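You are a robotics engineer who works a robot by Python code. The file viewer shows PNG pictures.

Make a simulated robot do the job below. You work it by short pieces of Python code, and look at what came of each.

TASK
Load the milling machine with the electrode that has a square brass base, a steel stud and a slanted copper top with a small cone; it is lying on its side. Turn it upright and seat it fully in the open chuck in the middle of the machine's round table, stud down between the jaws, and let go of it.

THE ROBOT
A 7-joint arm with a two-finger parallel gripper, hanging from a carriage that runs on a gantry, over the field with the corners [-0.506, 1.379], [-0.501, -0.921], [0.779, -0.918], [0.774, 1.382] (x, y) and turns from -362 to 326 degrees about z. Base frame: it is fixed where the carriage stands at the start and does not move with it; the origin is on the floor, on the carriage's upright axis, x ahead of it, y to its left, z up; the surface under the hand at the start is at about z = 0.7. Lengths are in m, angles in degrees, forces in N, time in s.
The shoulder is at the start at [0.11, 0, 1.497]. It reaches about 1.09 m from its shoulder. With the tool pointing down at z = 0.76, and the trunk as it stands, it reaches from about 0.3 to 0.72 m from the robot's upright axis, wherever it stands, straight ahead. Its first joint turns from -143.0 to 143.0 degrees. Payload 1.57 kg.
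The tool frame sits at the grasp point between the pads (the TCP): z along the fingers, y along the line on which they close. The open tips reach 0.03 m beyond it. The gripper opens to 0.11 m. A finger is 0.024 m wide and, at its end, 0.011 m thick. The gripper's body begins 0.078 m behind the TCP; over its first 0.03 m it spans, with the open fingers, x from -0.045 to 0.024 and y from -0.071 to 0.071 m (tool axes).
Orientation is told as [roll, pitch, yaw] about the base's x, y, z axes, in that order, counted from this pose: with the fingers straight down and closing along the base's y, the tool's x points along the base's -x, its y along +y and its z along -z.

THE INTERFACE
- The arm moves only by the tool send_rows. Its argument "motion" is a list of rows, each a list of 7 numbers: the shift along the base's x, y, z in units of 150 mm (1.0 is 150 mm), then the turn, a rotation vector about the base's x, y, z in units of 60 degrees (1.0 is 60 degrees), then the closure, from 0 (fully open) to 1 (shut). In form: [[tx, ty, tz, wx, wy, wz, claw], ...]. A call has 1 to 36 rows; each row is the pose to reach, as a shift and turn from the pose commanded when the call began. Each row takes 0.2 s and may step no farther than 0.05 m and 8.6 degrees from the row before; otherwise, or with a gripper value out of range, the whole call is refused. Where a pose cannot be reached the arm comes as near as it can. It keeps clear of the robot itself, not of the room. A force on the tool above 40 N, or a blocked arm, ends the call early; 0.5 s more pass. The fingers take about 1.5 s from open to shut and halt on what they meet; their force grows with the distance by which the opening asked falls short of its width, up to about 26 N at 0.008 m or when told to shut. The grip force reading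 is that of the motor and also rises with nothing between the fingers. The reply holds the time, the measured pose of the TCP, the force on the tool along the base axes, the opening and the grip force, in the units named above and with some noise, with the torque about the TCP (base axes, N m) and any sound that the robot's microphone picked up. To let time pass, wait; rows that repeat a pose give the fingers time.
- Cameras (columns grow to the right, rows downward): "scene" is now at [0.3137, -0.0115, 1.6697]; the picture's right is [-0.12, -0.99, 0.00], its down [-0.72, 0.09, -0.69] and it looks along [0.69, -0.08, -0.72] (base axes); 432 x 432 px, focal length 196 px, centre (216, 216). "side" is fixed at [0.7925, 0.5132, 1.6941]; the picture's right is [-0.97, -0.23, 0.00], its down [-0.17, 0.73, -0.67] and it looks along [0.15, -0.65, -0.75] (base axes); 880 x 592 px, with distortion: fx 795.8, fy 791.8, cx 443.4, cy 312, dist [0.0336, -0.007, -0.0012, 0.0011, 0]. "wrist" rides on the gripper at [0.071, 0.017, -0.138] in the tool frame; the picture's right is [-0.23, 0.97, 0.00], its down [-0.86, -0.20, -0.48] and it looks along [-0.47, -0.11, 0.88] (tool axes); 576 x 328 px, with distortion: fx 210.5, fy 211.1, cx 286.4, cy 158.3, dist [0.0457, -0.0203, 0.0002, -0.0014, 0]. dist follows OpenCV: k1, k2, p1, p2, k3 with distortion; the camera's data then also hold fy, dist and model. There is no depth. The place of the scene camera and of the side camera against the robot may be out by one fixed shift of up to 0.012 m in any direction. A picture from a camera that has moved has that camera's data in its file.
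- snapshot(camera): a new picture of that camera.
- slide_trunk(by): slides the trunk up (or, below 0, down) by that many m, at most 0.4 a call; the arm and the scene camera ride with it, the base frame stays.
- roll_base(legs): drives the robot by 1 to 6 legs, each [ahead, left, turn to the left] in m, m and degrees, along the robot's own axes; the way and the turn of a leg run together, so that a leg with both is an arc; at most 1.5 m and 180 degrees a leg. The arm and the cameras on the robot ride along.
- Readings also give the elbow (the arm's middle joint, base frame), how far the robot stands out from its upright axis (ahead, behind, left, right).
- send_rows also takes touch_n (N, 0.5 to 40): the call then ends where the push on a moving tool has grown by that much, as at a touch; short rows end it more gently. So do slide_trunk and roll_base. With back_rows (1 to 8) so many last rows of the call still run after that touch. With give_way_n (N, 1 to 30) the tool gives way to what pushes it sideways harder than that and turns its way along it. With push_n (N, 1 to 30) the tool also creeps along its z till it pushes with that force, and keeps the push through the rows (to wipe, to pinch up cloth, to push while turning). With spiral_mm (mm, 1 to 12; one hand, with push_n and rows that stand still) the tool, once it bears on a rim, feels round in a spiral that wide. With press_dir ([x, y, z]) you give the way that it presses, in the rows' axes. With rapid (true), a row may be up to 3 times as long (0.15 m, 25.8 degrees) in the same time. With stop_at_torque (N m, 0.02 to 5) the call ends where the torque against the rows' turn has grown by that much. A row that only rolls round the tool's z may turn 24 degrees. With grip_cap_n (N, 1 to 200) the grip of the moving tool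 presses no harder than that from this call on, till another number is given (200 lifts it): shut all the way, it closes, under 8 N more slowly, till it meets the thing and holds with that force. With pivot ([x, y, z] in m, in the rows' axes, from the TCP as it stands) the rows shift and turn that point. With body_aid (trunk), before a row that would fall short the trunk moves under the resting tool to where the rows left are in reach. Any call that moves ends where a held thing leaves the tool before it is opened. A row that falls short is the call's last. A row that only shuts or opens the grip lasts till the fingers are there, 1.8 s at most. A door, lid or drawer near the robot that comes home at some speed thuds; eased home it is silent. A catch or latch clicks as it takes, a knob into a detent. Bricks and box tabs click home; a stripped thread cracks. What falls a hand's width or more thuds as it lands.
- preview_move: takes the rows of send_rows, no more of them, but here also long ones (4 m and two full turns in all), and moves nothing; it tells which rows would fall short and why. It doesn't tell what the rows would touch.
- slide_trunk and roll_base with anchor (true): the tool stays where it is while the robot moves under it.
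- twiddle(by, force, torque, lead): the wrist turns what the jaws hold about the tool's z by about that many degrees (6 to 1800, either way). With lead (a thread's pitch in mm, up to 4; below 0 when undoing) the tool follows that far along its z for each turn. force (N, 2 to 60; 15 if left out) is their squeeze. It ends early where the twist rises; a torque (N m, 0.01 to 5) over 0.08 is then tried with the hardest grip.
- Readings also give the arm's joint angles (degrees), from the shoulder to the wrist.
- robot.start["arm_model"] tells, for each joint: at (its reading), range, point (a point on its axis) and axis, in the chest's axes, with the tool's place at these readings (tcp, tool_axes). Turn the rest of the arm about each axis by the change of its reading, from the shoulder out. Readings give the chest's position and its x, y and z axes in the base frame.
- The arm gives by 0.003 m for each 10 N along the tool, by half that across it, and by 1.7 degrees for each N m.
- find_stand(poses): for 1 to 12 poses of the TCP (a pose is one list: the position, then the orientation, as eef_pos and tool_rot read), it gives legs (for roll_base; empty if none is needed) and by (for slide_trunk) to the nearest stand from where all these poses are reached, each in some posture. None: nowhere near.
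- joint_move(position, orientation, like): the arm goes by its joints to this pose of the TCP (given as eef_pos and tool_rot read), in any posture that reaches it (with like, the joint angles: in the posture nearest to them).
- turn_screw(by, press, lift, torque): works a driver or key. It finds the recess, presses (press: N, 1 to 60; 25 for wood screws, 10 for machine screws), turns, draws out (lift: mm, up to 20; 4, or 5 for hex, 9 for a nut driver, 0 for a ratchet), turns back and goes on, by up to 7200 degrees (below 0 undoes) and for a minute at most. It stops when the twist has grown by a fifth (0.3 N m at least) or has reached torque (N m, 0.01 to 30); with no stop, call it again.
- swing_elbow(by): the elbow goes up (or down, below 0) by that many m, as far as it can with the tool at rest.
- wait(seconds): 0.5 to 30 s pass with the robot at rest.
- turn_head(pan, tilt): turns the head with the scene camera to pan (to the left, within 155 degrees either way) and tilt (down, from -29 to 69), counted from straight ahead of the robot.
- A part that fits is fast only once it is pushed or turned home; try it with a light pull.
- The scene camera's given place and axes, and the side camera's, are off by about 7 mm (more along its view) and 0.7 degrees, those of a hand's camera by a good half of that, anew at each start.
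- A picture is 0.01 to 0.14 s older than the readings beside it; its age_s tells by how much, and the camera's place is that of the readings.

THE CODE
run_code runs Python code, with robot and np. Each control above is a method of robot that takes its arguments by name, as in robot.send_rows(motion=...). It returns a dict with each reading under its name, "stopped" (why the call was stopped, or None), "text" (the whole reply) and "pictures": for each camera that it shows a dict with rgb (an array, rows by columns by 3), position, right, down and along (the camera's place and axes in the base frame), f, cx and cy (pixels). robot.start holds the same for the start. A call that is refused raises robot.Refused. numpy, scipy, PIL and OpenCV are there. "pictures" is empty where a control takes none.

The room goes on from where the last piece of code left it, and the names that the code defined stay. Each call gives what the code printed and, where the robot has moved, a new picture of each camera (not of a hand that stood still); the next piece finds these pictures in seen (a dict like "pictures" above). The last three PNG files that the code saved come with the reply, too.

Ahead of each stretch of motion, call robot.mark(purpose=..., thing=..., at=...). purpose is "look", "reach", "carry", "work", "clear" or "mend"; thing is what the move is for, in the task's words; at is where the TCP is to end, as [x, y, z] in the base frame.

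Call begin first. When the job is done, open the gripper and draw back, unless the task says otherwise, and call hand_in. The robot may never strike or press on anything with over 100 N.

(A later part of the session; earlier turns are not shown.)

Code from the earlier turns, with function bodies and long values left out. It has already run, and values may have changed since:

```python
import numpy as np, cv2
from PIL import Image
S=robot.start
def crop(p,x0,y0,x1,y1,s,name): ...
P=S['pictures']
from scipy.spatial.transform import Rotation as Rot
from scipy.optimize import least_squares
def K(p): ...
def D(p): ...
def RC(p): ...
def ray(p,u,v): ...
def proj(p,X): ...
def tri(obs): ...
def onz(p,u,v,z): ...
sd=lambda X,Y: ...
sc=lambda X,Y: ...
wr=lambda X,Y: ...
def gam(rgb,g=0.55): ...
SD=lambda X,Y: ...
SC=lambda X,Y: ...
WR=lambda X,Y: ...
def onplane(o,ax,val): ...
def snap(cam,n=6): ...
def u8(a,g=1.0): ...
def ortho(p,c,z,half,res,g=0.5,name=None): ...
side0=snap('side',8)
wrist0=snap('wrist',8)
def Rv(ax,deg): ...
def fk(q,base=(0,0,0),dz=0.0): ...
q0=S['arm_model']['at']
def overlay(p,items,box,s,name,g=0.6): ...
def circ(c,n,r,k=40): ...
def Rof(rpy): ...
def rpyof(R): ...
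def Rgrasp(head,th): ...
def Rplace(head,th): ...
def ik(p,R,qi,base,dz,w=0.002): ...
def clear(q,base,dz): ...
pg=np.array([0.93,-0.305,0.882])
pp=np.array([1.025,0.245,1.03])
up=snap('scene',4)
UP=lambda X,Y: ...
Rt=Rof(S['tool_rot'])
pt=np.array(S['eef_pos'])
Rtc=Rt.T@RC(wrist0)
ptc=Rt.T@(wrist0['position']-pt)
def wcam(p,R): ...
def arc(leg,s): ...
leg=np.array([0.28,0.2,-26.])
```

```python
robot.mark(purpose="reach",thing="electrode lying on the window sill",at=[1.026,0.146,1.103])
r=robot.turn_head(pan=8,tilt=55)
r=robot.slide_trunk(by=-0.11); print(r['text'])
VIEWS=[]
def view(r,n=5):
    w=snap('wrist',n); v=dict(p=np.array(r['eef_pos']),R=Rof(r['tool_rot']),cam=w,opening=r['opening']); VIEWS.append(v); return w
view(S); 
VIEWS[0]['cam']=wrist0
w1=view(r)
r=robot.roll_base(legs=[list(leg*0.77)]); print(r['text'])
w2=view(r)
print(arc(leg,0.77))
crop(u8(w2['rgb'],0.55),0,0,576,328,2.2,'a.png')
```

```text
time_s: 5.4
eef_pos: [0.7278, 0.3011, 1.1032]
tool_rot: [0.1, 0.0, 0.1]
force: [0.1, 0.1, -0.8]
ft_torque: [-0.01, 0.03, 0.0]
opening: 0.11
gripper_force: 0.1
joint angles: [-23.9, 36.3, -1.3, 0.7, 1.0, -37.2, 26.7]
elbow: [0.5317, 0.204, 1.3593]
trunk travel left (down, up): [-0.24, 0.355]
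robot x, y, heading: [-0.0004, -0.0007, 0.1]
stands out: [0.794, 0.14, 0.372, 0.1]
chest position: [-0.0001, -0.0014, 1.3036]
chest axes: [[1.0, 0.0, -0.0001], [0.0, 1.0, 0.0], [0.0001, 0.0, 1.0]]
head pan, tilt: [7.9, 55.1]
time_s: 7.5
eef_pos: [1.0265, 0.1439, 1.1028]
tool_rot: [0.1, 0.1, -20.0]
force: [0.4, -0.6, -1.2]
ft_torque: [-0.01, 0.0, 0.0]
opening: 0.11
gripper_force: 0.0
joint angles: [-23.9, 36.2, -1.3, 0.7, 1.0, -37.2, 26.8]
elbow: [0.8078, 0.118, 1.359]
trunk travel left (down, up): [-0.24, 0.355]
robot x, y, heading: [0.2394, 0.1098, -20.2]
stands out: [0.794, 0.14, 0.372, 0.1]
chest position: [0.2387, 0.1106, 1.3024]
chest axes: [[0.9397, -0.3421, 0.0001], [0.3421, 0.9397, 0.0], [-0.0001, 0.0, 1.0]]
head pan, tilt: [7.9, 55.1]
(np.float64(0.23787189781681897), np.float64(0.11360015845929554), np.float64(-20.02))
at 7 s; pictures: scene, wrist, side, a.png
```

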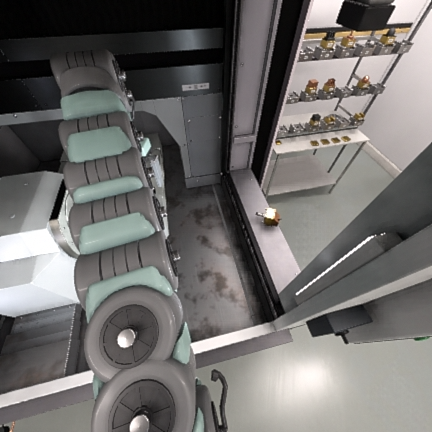

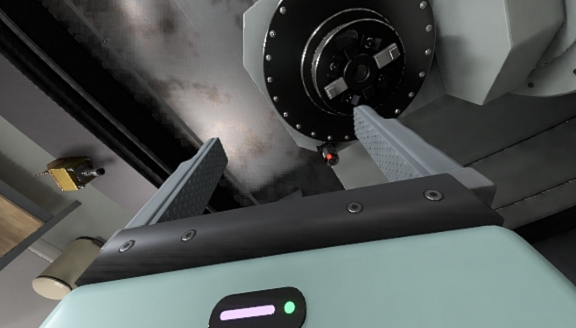

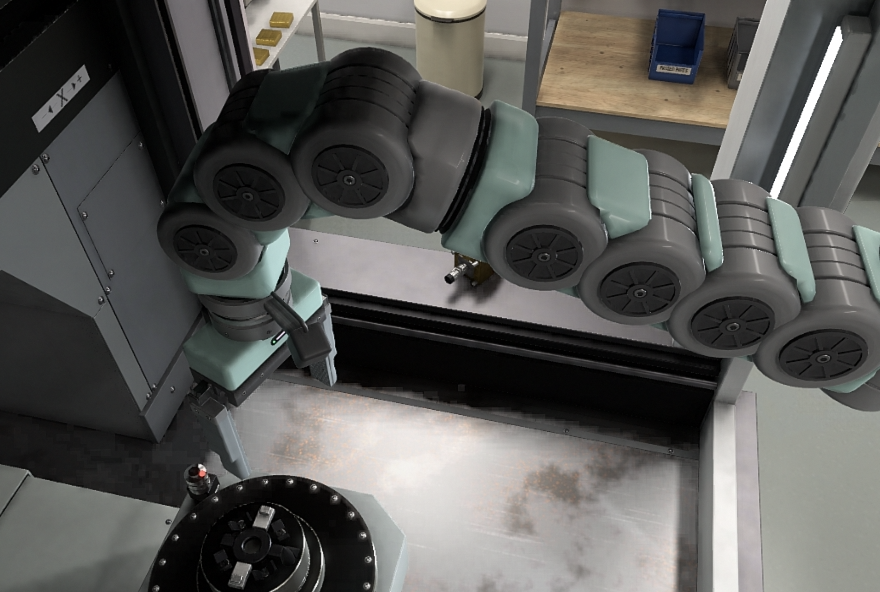

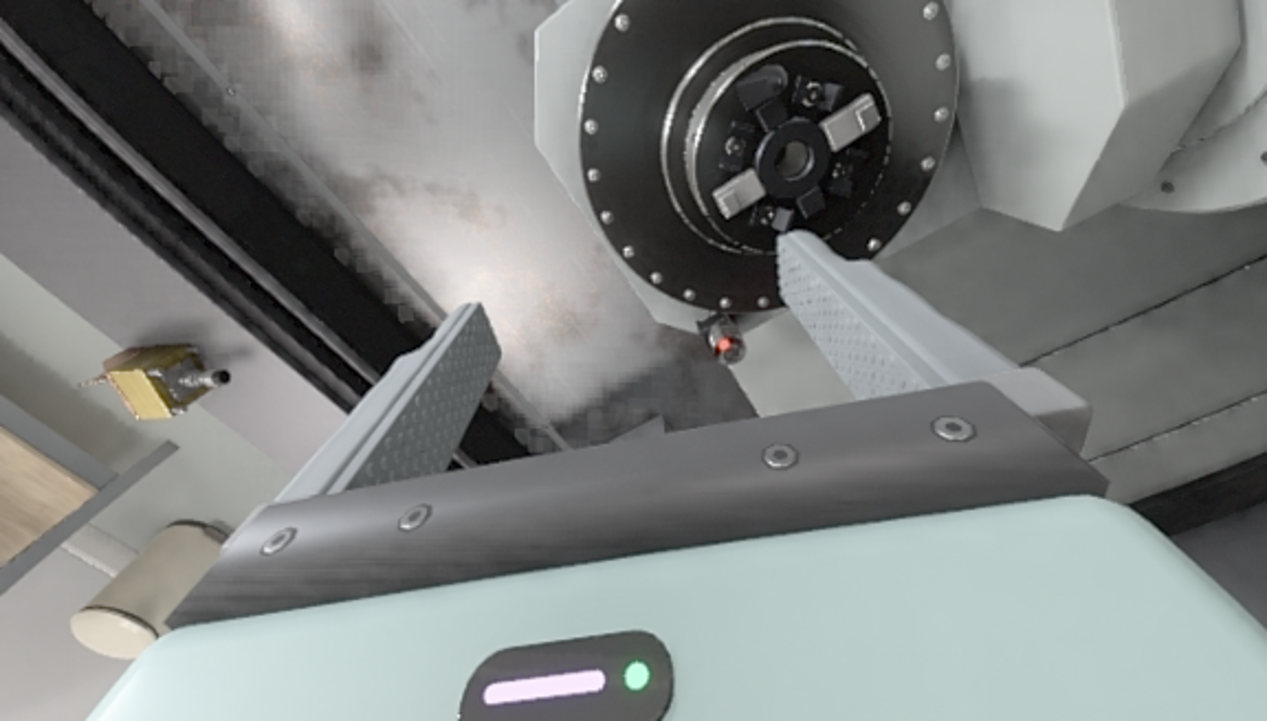

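```python
for i in range(4):
    x=robot.snapshot(camera='wrist'); print(list(x.keys()),x['pictures']['wrist']['position'],x['pictures']['wrist']['along'])
side2=snap('side',6); scene2=snap('scene',4); w2=snap('wrist',12); VIEWS[2]['cam']=w2; r2=r
crop(u8(w2['rgb'],0.5),250,0,450,180,6,'a.png')
ortho(w2,(1.025,0.245),1.0,0.07,0.00014,0.45,'b.png')
crop(u8(w1['rgb'],0.55),0,0,576,328,2.2,'c.png')
```

```text
['stopped', 'text', 'taken', 'pictures'] [0.9652 0.1826 1.2419] [ 0.4    -0.2591 -0.8791]
['stopped', 'text', 'taken', 'pictures'] [0.9652 0.1826 1.2419] [ 0.4    -0.2591 -0.8791]
['stopped', 'text', 'taken', 'pictures'] [0.9652 0.1826 1.2419] [ 0.4    -0.2591 -0.8791]
['stopped', 'text', 'taken', 'pictures'] [0.9652 0.1826 1.2419] [ 0.4    -0.2591 -0.8791]
at 7 s; pictures: a.png, b.png, c.png
```

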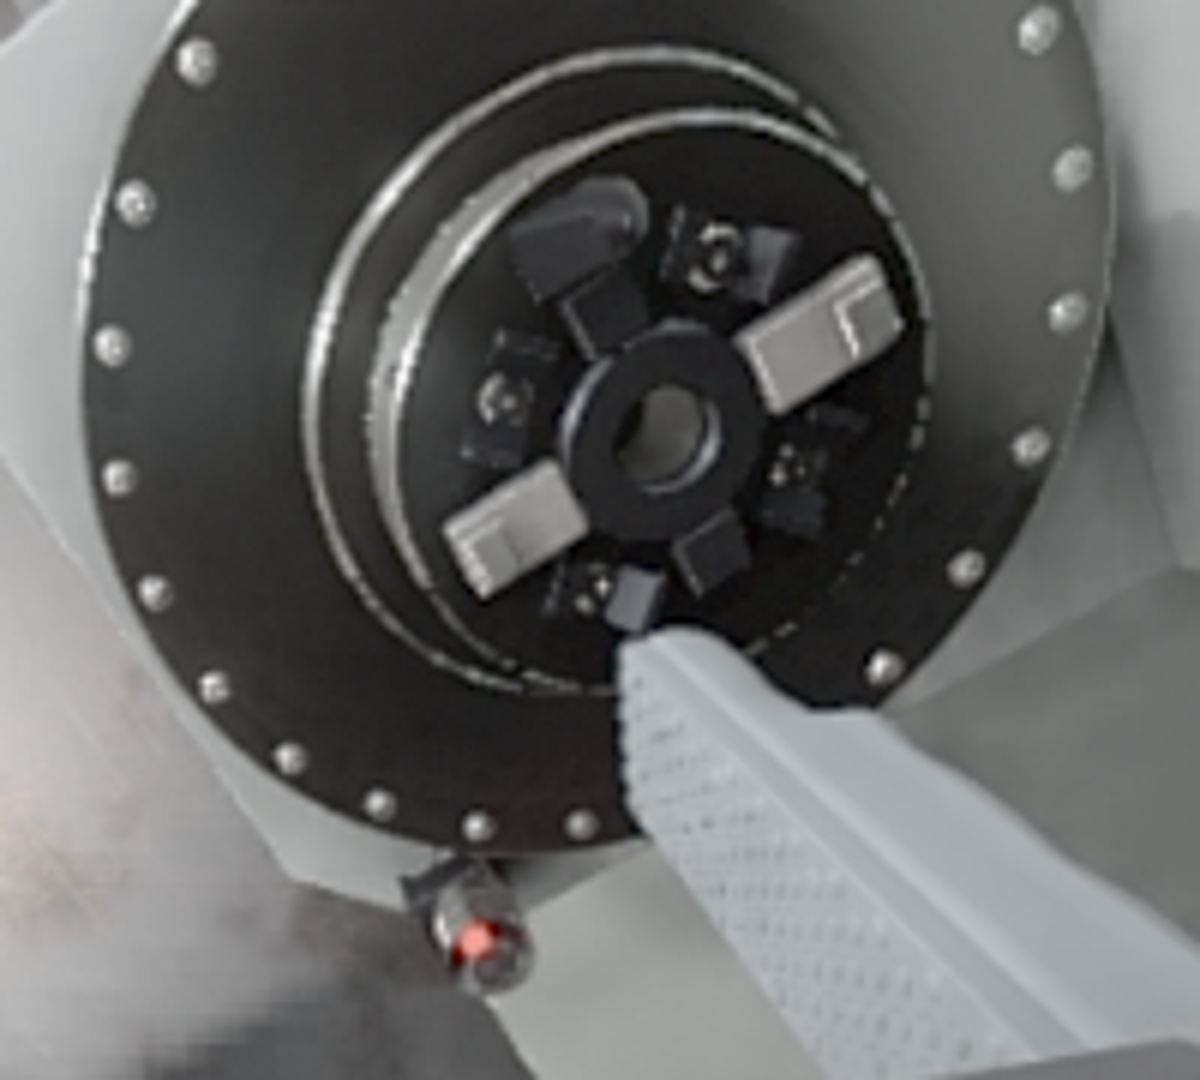

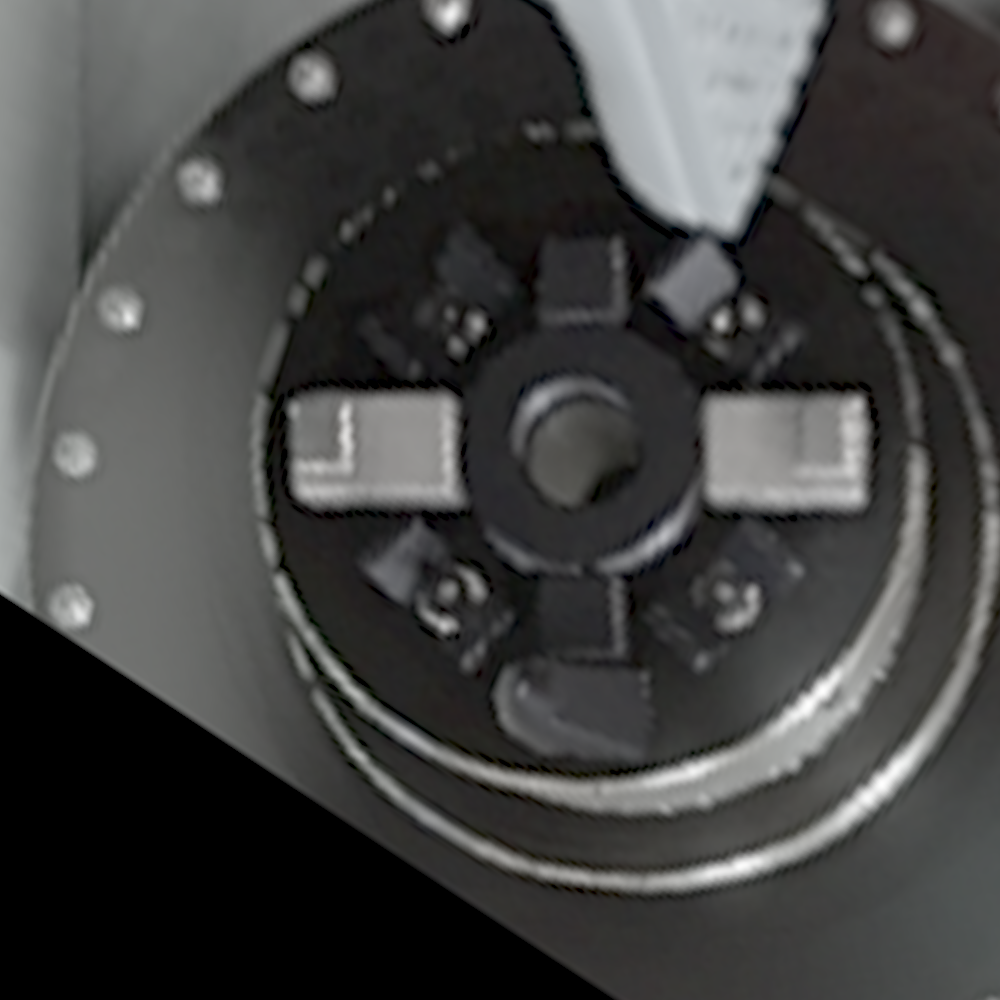

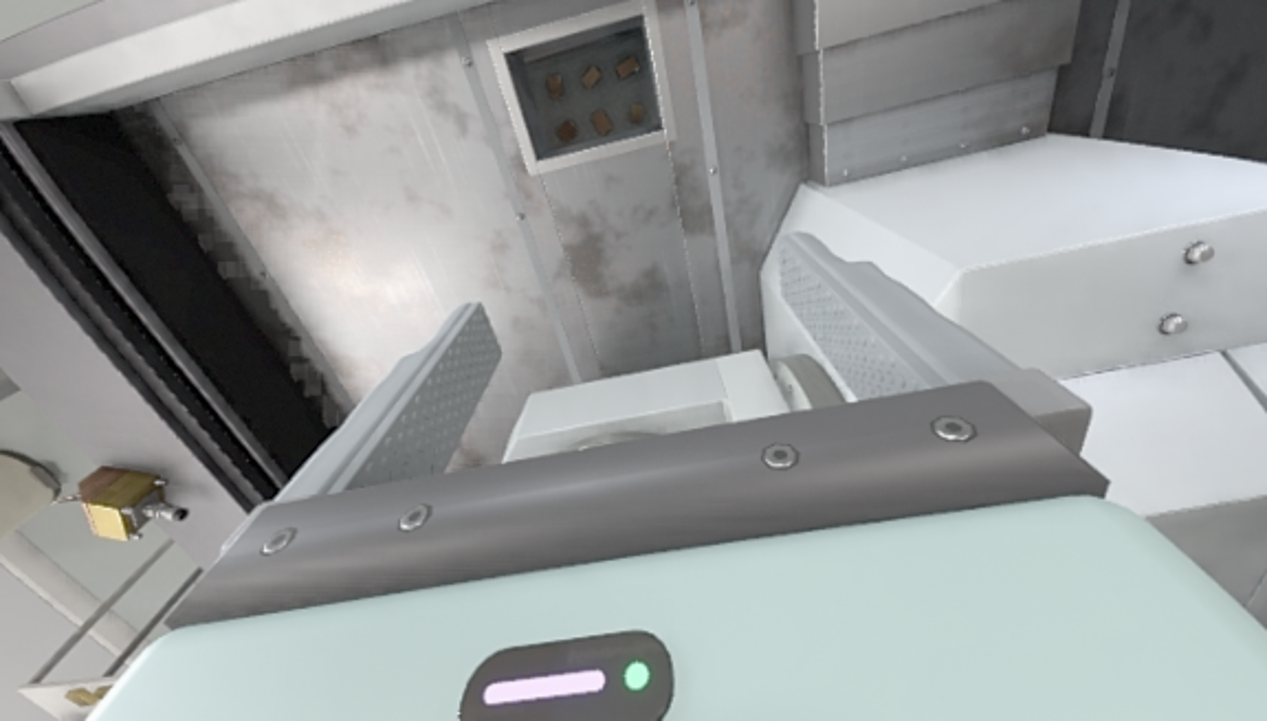

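```python
W0=lambda X,Y:(wrist0,X/2.2,Y/2.2); W1=lambda X,Y:(w1,X/2.2,Y/2.2); W2=lambda X,Y:(w2,X/2.2,Y/2.2)
print('stud end',tri([wr(835,482),W1(181,514),W2(223,377)]))
print('corner sn',tri([wr(520,425),W1(119,510),W2(143,370)]))
print('corner sf',tri([wr(553,615),W1(128,541),W2(170,419)]))
base=(0.33,0.15,-24); dz=-0.11
qc=np.array(r2['joint angles'])
th=10; Rg=Rgrasp(-119,th)
pg=np.array([0.925,-0.303,0.885])
for like3 in(5,12,18):
    pre=pg-Rg[:,2]*0.095
    qp,e,er=ik(pre,Rg,[25,33,like3,0,5,-32,-110],base,dz,0.01)
    qg,e2,er2=ik(pg,Rg,qp,base,dz,0.01)
    print(qp.round(1),round(e,4),clear(qp,base,dz),qg.round(1),round(e2,4),clear(qg,base,dz))
    for s in np.linspace(0,1,6):
        q=qc+(qp-qc)*s; pts,R=fk(q,base,dz); print('   ',pts[-1].round(3),rpyof(R).round(),clear(q,base,dz))
print(proj(wcam(pre,Rg),pg))
```

```text
stud end (array([ 0.9542, -0.2736,  0.8564]), [0.0008, 0.0008, 0.0009])
corner sn (array([ 0.9128, -0.2928,  0.8826]), [0.0007, 0.0005, 0.0004])
corner sf (array([ 0.957 , -0.3194,  0.8827]), [0.0007, 0.0009, 0.0015])
[ -13.4   35.4   24.    -2.4   -3.2  -32.1 -118.2] 0.0 ('jamb', np.float64(0.07)) [ -13.4   31.9   23.1   -3.     4.6  -28.9 -118. ] 0.0 ('jamb', np.float64(0.077))
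    [1.116 0.129 1.101] [ -0.   0. -24.] ('trun', np.float64(0.181))
    [1.114 0.025 1.084] [ 2.  0. -7.] ('col', np.float64(0.203))
    [ 1.092 -0.076  1.063] [ 4. -2. 10.] ('bar', np.float64(0.157))
    [ 1.05  -0.169  1.038] [ 5. -5. 27.] ('bar', np.float64(0.119))
    [ 0.991 -0.251  1.009] [ 3. -8. 44.] ('bar', np.float64(0.108))
    [ 0.917 -0.317  0.979] [  0. -10.  61.] ('jamb', np.float64(0.07))
[ -14.1   34.7   24.3   -1.5   -1.8  -32.8 -118.4] 0.0 ('jamb', np.float64(0.072)) [ -14.1   31.3   23.5   -2.1    5.9  -29.6 -118. ] 0.0 ('jamb', np.float64(0.079))
    [1.116 0.129 1.101] [ -0.   0. -24.] ('trun', np.float64(0.181))
    [1.114 0.027 1.083] [ 3.  0. -7.] ('col', np.float64(0.203))
    [ 1.092 -0.072  1.061] [ 5. -2. 10.] ('bar', np.float64(0.16))
    [ 1.051 -0.166  1.036] [ 5. -5. 27.] ('bar', np.float64(0.122))
    [ 0.992 -0.249  1.008] [ 3. -8. 44.] ('bar', np.float64(0.112))
    [ 0.917 -0.317  0.979] [  0. -10.  61.] ('jamb', np.float64(0.072))
[ -14.4   34.4   24.4   -1.    -1.2  -33.1 -118.4] 0.0 ('jamb', np.float64(0.073)) [ -14.4   31.    23.6   -1.7    6.6  -29.9 -118. ] 0.0 ('jamb', np.float64(0.08))
    [1.116 0.129 1.101] [ -0.   0. -24.] ('trun', np.float64(0.181))
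    [1.114 0.028 1.083] [ 3.  0. -7.] ('col', np.float64(0.203))
    [ 1.092 -0.071  1.061] [ 5. -2. 10.] ('bar', np.float64(0.162))
    [ 1.051 -0.164  1.035] [ 5. -5. 27.] ('bar', np.float64(0.124))
    [ 0.992 -0.248  1.007] [ 3. -8. 44.] ('bar', np.float64(0.114))
    [ 0.917 -0.317  0.979] [  0. -10.  61.] ('jamb', np.float64(0.073))
[[286.55392374 115.19563907]]
at 7 s; pictures: none, as the robot has not moved
```

```python
pg=np.array([0.9225,-0.3285,0.869]); pre=pg-Rg[:,2]*0.085
robot.mark(purpose="reach",thing="electrode lying on the window sill",at=list(pre))
r=robot.roll_base(legs=[[0.069,0.071,-3.8]]); print(r['text'])
assert r['stopped'] is None
def stand(r): return tuple(r['robot x, y, heading']), r['chest position'][2]-1.412
base,dz=stand(r)
w3=view(r); side3=snap('side',4); r3=r
qp,e,er=ik(pre,Rg,[-10,34.5,22,-1,0,-33,-118],base,dz,0.01)
qc=np.array(r['joint angles'])
cl=[clear(qc+(qp-qc)*s,base,dz) for s in np.linspace(0,1,8)]; print(qp.round(1),e,cl)
assert e<0.001 and min(c[1] for c in cl)>0.04
r=robot.joint_move(position=list(pre),orientation=list(rpyof(Rg)),like=list(qp)); print(r['text'])
w4=view(r,10); side4=snap('side',6); r4=r
crop(u8(w4['rgb'],0.7),206,40,366,200,6,'a.png')
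```

```text
time_s: 8.8
eef_pos: [1.1159, 0.1351, 1.102]
tool_rot: [0.0, -0.1, -23.7]
force: [-0.2, -0.4, -0.2]
ft_torque: [-0.02, 0.01, -0.04]
opening: 0.11
gripper_force: 0.2
joint angles: [-23.9, 36.2, -1.3, 0.7, 1.0, -37.2, 26.8]
elbow: [0.9, 0.1168, 1.3581]
trunk travel left (down, up): [-0.24, 0.355]
robot x, y, heading: [0.3306, 0.1532, -23.7]
stands out: [0.794, 0.14, 0.372, 0.1]
chest position: [0.3299, 0.1511, 1.3014]
chest axes: [[0.9157, -0.4019, 0.0001], [0.4019, 0.9157, 0.0], [-0.0001, 0.0, 1.0]]
head pan, tilt: [7.9, 55.1]
[  -2.9   32.9   18.3   -1.     3.6  -32.5 -117.4] 3.345815700421312e-06 [('trun', np.float64(0.174)), ('col', np.float64(0.205)), ('bar', np.float64(0.191)), ('bar', np.float64(0.161)), ('bar', np.float64(0.139)), ('lamp', np.float64(0.129)), ('jamb', np.float64(0.092)), ('jamb', np.float64(0.05))]
time_s: 12.2
eef_pos: [0.9156, -0.3409, 0.9518]
tool_rot: [0.2, -10.1, 61.0]
force: [-0.7, 0.7, -0.3]
ft_torque: [0.0, 0.0, 0.0]
opening: 0.11
gripper_force: 0.1
joint angles: [-2.7, 31.8, 18.0, -0.3, 5.8, -32.6, -117.1]
elbow: [0.769, -0.2059, 1.2647]
trunk travel left (down, up): [-0.24, 0.355]
robot x, y, heading: [0.3309, 0.1534, -23.7]
stands out: [0.807, 0.14, 0.103, 0.335]
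chest position: [0.3279, 0.153, 1.3187]
chest axes: [[0.9156, -0.402, 0.0001], [0.402, 0.9156, 0.0], [-0.0001, 0.0, 1.0]]
head pan, tilt: [7.9, 55.1]
at 12 s; pictures: scene, wrist, side, a.png
```

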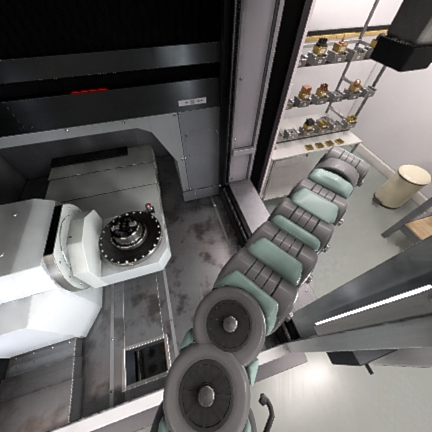

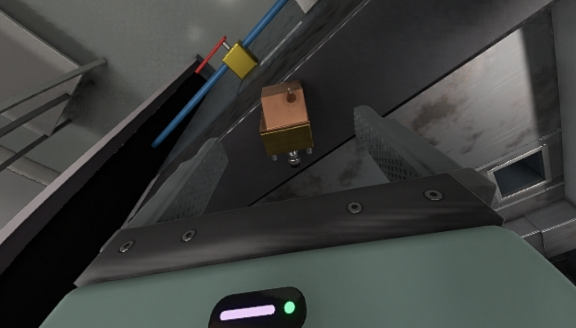

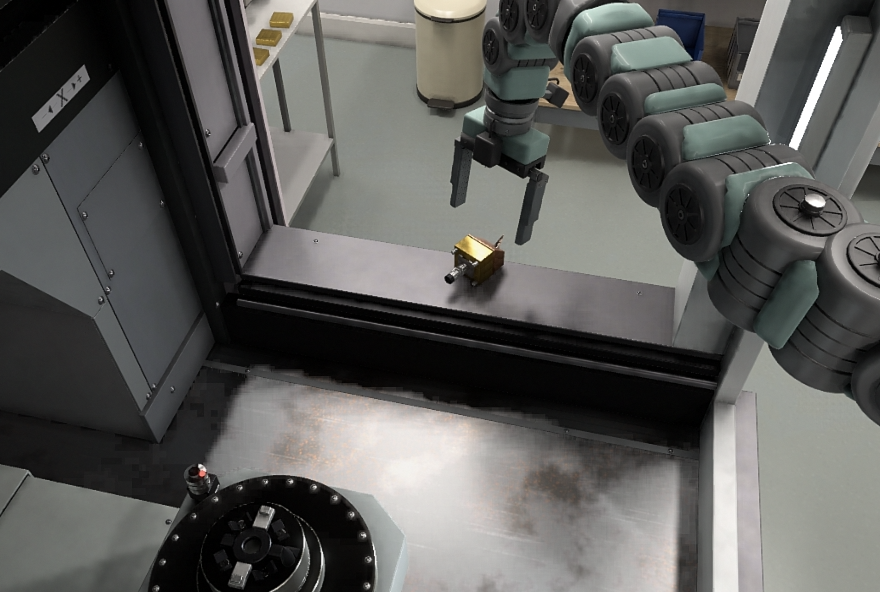

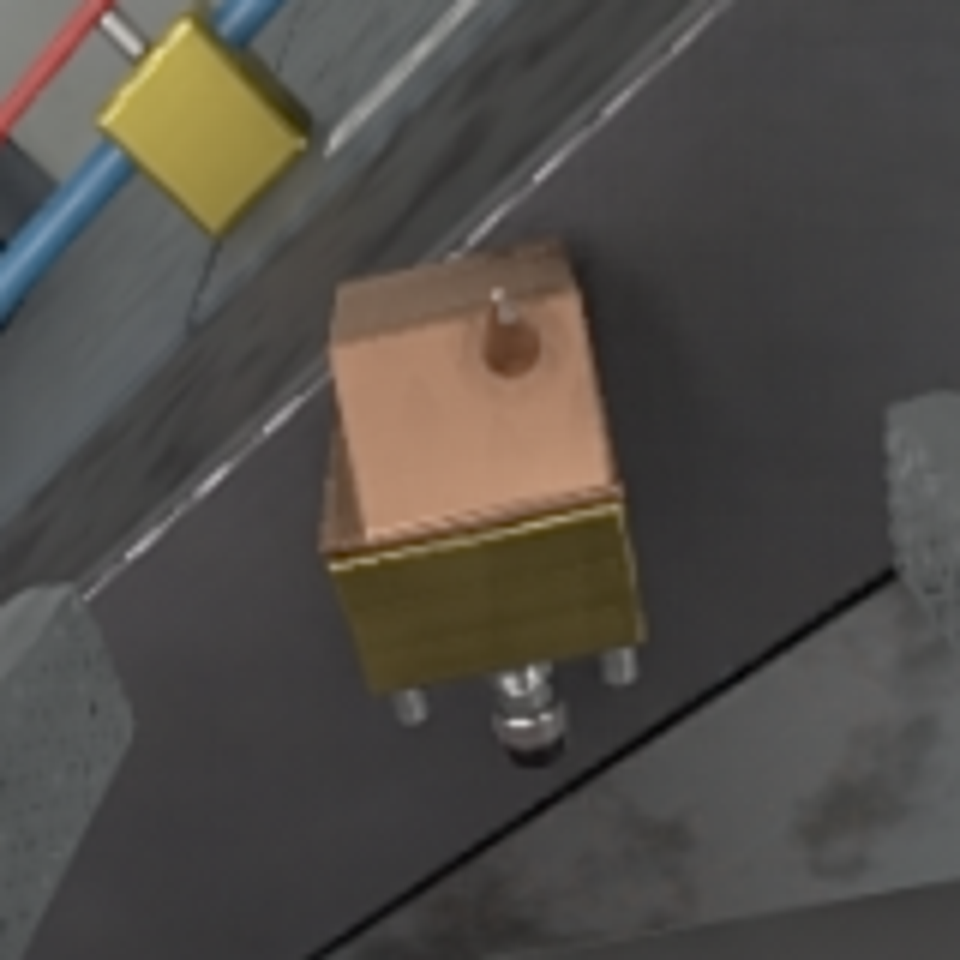

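```python
def grid(p,box,s,name,g=0.6,step=10):
    im=Image.fromarray(u8(p['rgb'],g)).crop(box).resize((int((box[2]-box[0])*s),int((box[3]-box[1])*s)),Image.BICUBIC); im.save(name)
crop(u8(w3['rgb'],0.55),0,0,576,328,2.2,'a.png')
crop(u8(w4['rgb'],0.55),0,0,576,328,2.2,'b.png')
crop(u8(side4['rgb'],0.6),430,110,570,300,6,'c.png')
```

```text
at 12 s; pictures: a.png, b.png, c.png
```

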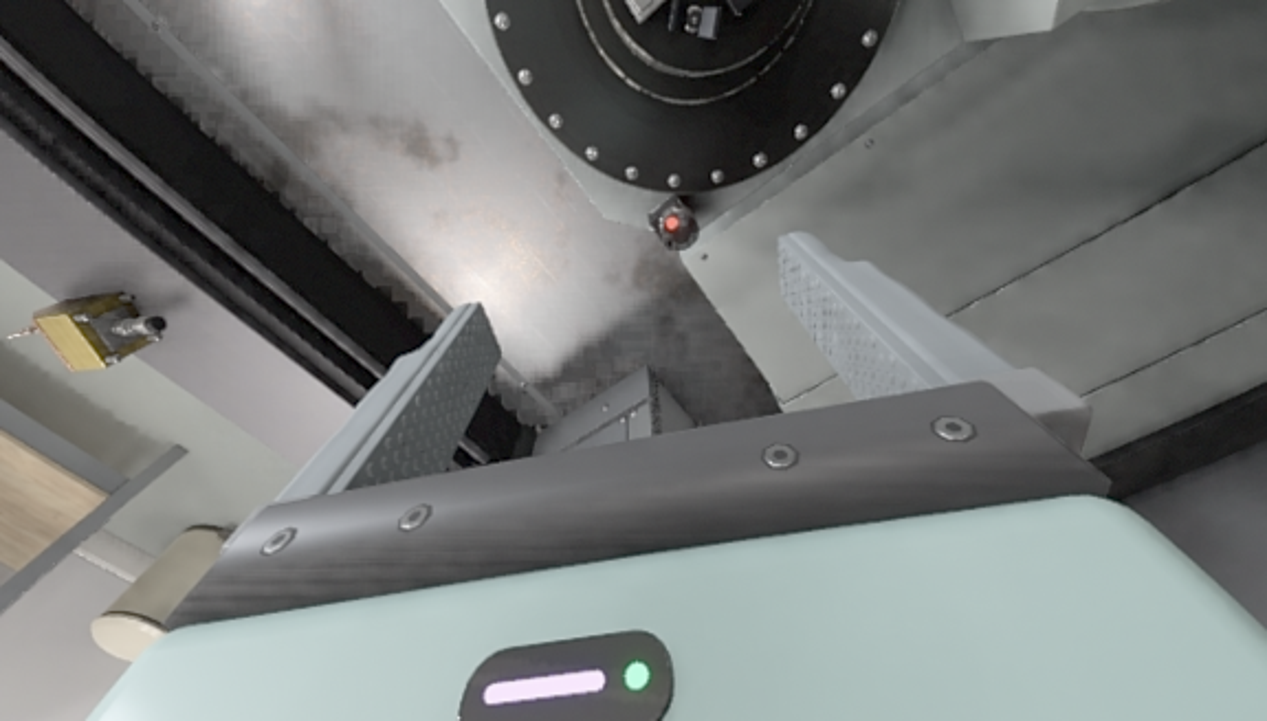

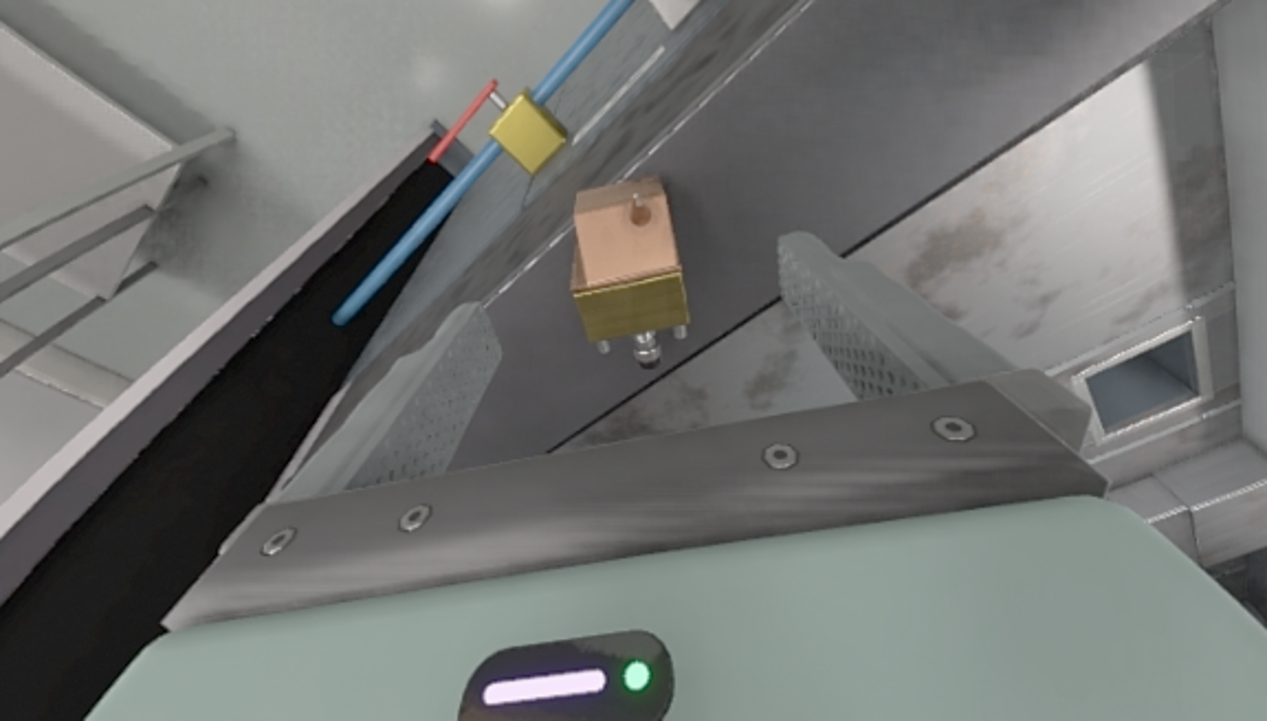

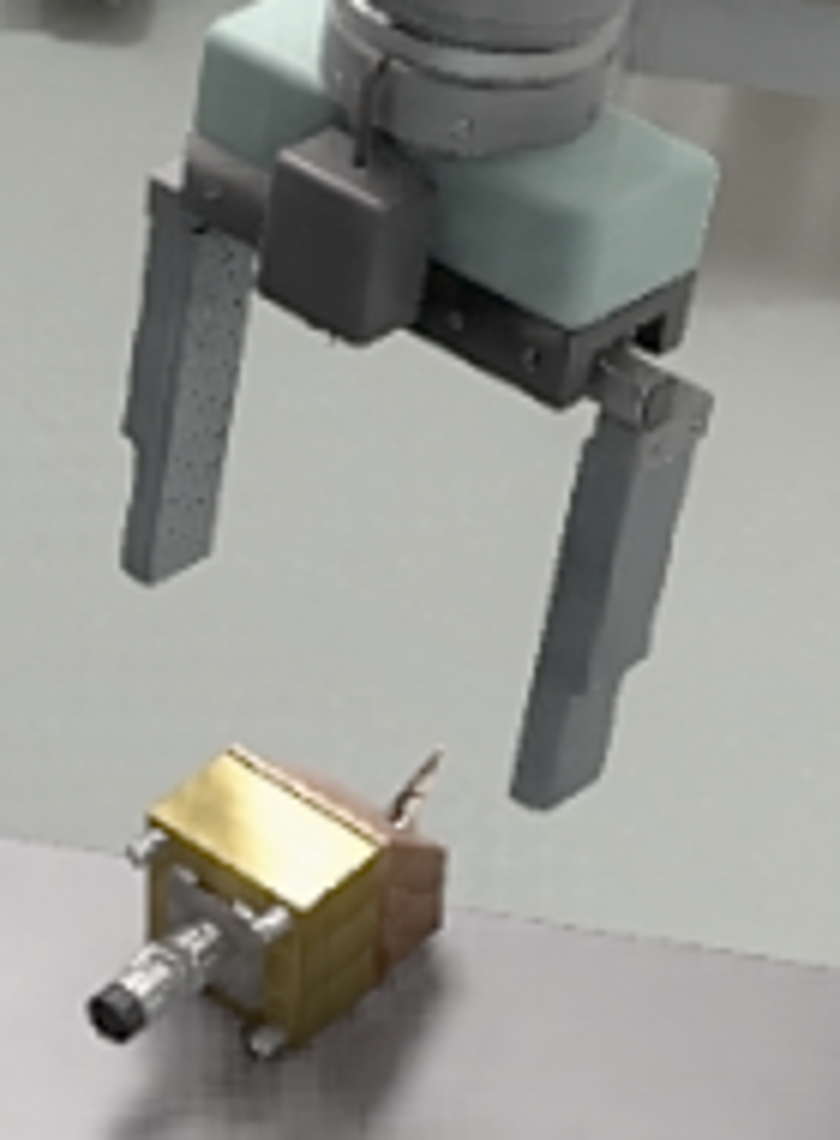

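```python
crop(u8(wrist0['rgb'],0.8),100,90,460,260,3.5,'a.png')
crop(u8(wrist0['rgb'],0.6),235,150,345,215,10,'b.png')
crop(u8(side4['rgb'],0.5),140,455,400,592,5,'c.png')
```

```text
at 12 s; pictures: a.png, b.png, c.png
```

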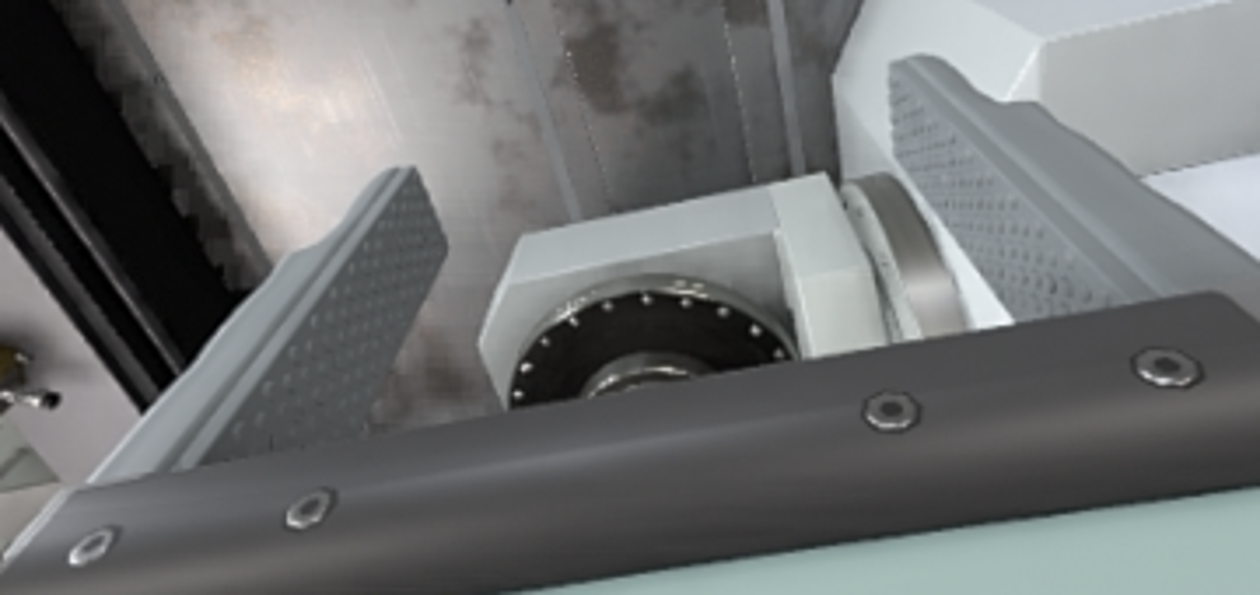

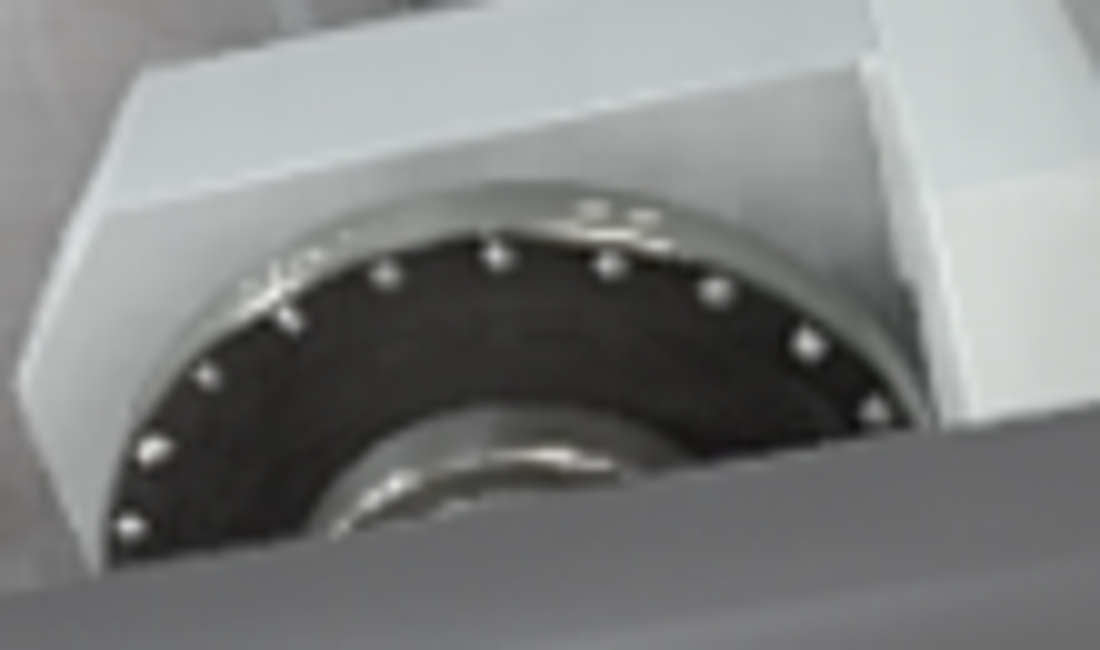

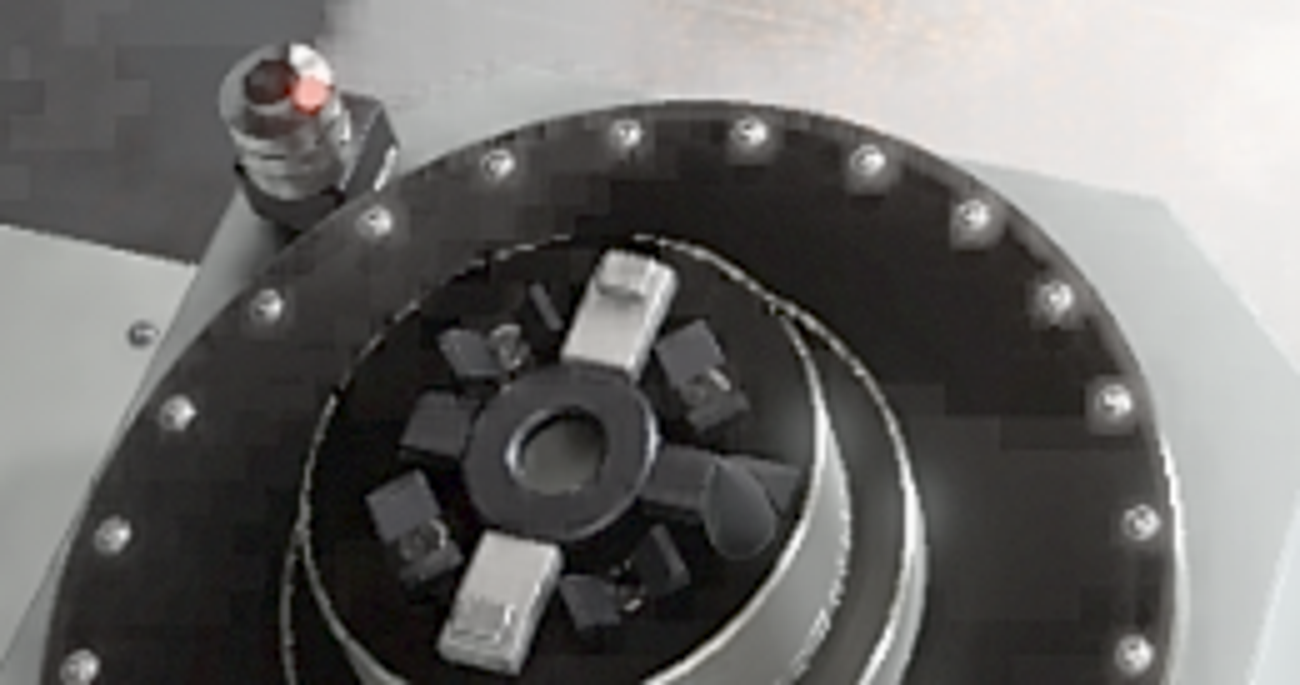

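```python
crop(u8(side2['rgb'],0.55),170,290,350,490,5.5,'a.png')
im=Image.new('RGB',(1400,700))
im.paste(Image.fromarray(u8(w2['rgb'],0.6)).crop((35,145,115,200)).resize((700,481),Image.BICUBIC),(0,0))
im.paste(Image.fromarray(u8(w3['rgb'],0.6)).crop((0,120,80,175)).resize((700,481),Image.BICUBIC),(700,0))
im.crop((0,0,1400,481)).save('b.png')
crop(u8(w3['rgb'],0.55),215,0,415,125,6,'c.png')
```

```text
at 12 s; pictures: a.png, b.png, c.png
```

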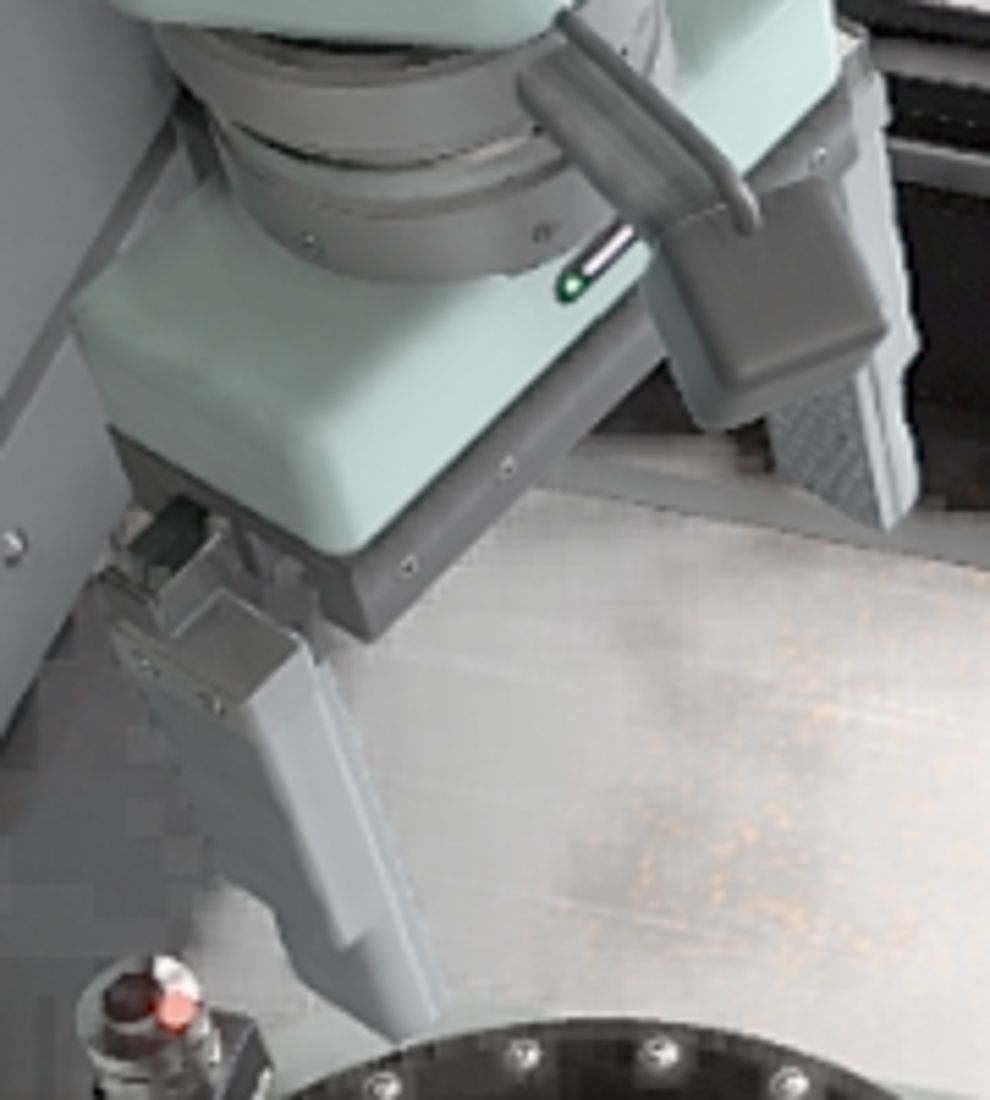

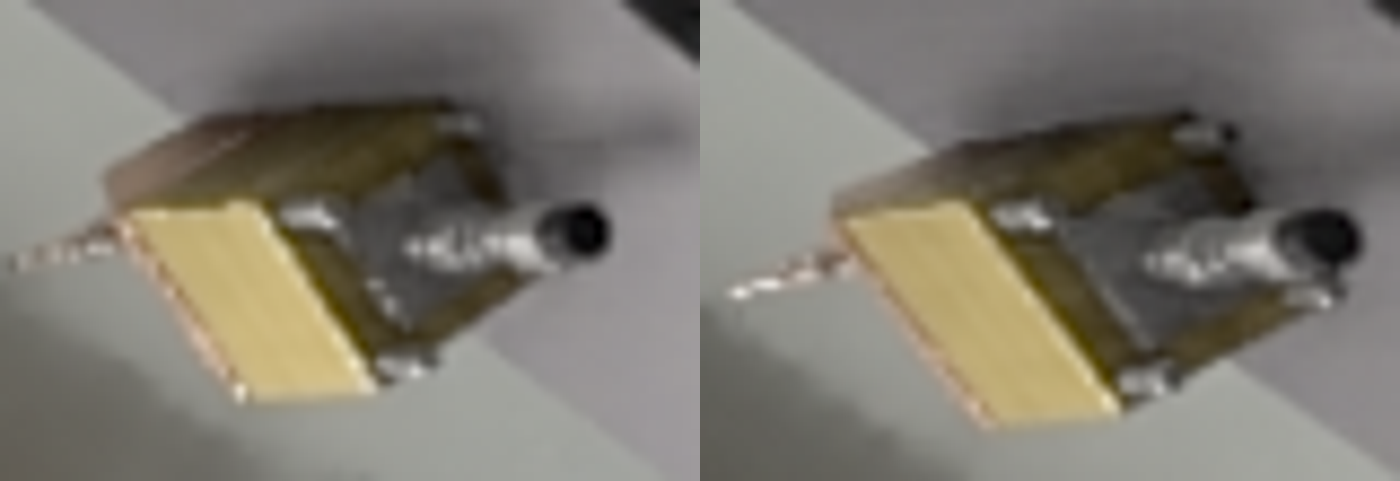

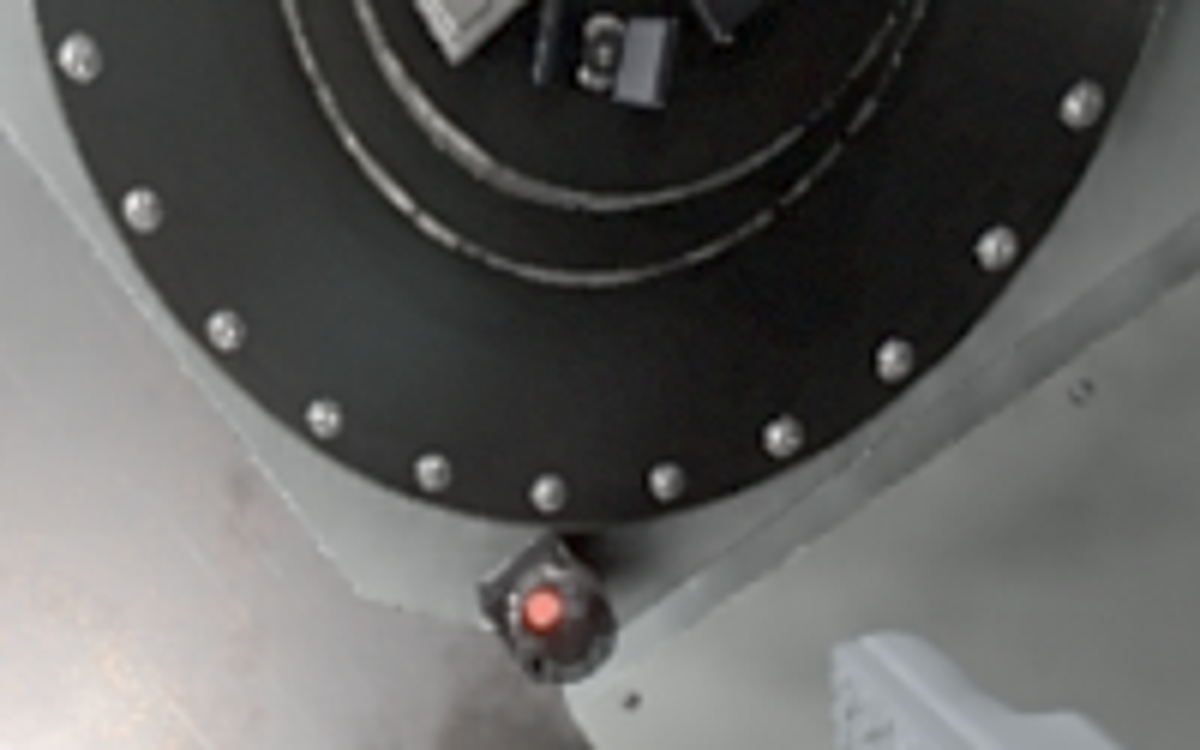

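```python
def cp(x0,y0,s): return lambda X,Y:np.array([x0+X/s,y0+Y/s])
CAMS={'w0':wrist0,'w1':w1,'w2':w2,'w3':w3,'w4':w4}
POSE={k:(VIEWS[i]['p'],VIEWS[i]['R']) for i,k in enumerate(CAMS)}
for k,c in CAMS.items():
    p,R=POSE[k]; print(k,(R.T@(c['position']-p)).round(4),Rot.from_matrix((R.T@RC(c))@Rtc.T).as_rotvec(degrees=True).round(3))
c=cp(250,0,6); b2=[c(*q) for q in[(196,60),(134,202),(112,345),(119,478),(154,593),(213,686),(290,758),(379,804),(478,826),(581,824),(883,667),(966,568),(1030,447),(1067,312),(1072,168),(1038,30)]]
c=cp(215,0,6); b3=[c(*q) for q in[(79,57),(142,209),(225,331),(324,418),(433,472),(548,493),(666,482),(783,437),(894,359),(996,248),(1081,105)]]
c=cp(235,150,10); b0=[c(*q) for q in[(129,526),(152,450),(207,376),(386,273),(496,256),(609,263),(716,290),(807,344),(875,410)]]
c=cp(140,455,5); bs=[c(*q) for q in[(80,668),(112,535),(177,411),(266,305),(375,221),(498,164),(625,133),(749,132),(868,159),(972,215),(1054,298),(1113,401),(1141,522),(1133,654)]]
for z in(0.93,0.945):
  for nm,cam,b in[('w2',w2,b2),('w3',w3,b3),('w0',wrist0,b0),('s',side0,bs)]:
    X=np.array([onz(cam,*q,z) for q in b])[:,:2]
    s=least_squares(lambda x:np.linalg.norm(X-x[:2],axis=1)-x[2],[1.03,0.24,0.09])
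    print(z,nm,s.x.round(4),np.degrees(np.arctan2(X[:,1]-s.x[1],X[:,0]-s.x[0])).round(1))
```

```text
w0 [ 0.0699  0.0164 -0.1385] [0. 0. 0.]
w1 [ 0.071   0.0154 -0.14  ] [-0.142 -0.02  -0.021]
w2 [ 0.0711  0.0156 -0.1389] [-0.074  0.009 -0.09 ]
w3 [ 0.0703  0.0159 -0.1394] [-0.031  0.155 -0.075]
w4 [ 0.0724  0.0156 -0.139 ] [-0.002 -0.127 -0.082]
0.93 w2 [1.0327 0.2357 0.1052] [-158.9 -143.8 -128.8 -113.8  -99.   -84.3  -69.3  -54.5  -39.5  -24.6
   20.6   35.5   50.5   65.4   80.5   95.4]
0.93 w3 [1.0321 0.2377 0.1047] [-114.2  -99.2  -84.1  -69.2  -54.3  -39.3  -24.3   -9.2    5.8   20.9
   35.9]
0.93 w0 [1.0284 0.2322 0.1043] [-115.3 -129.4 -144.4 -174.4  170.9  155.9  141.   125.6  110.8]
0.93 s [1.0428 0.2316 0.1035] [  21.7    6.6   -8.6  -23.5  -38.5  -53.7  -68.7  -83.5  -98.6 -113.6
 -128.6 -143.6 -158.6 -173.7]
0.945 w2 [1.0295 0.2331 0.1001] [-158.9 -143.8 -128.8 -113.8  -99.   -84.3  -69.3  -54.5  -39.5  -24.5
   20.6   35.5   50.5   65.4   80.5   95.3]
0.945 w3 [1.0333 0.2348 0.0997] [-114.2  -99.1  -84.1  -69.2  -54.2  -39.3  -24.3   -9.2    5.7   20.8
   35.9]
0.945 w0 [1.0153 0.2352 0.1006] [-115.3 -129.4 -144.4 -174.3  170.9  155.9  141.   125.7  110.8]
0.945 s [1.0379 0.2371 0.1015] [  21.7    6.6   -8.6  -23.6  -38.6  -53.7  -68.7  -83.5  -98.6 -113.6
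 -128.6 -143.6 -158.6 -173.7]
at 12 s; pictures: none, as the robot has not moved
```

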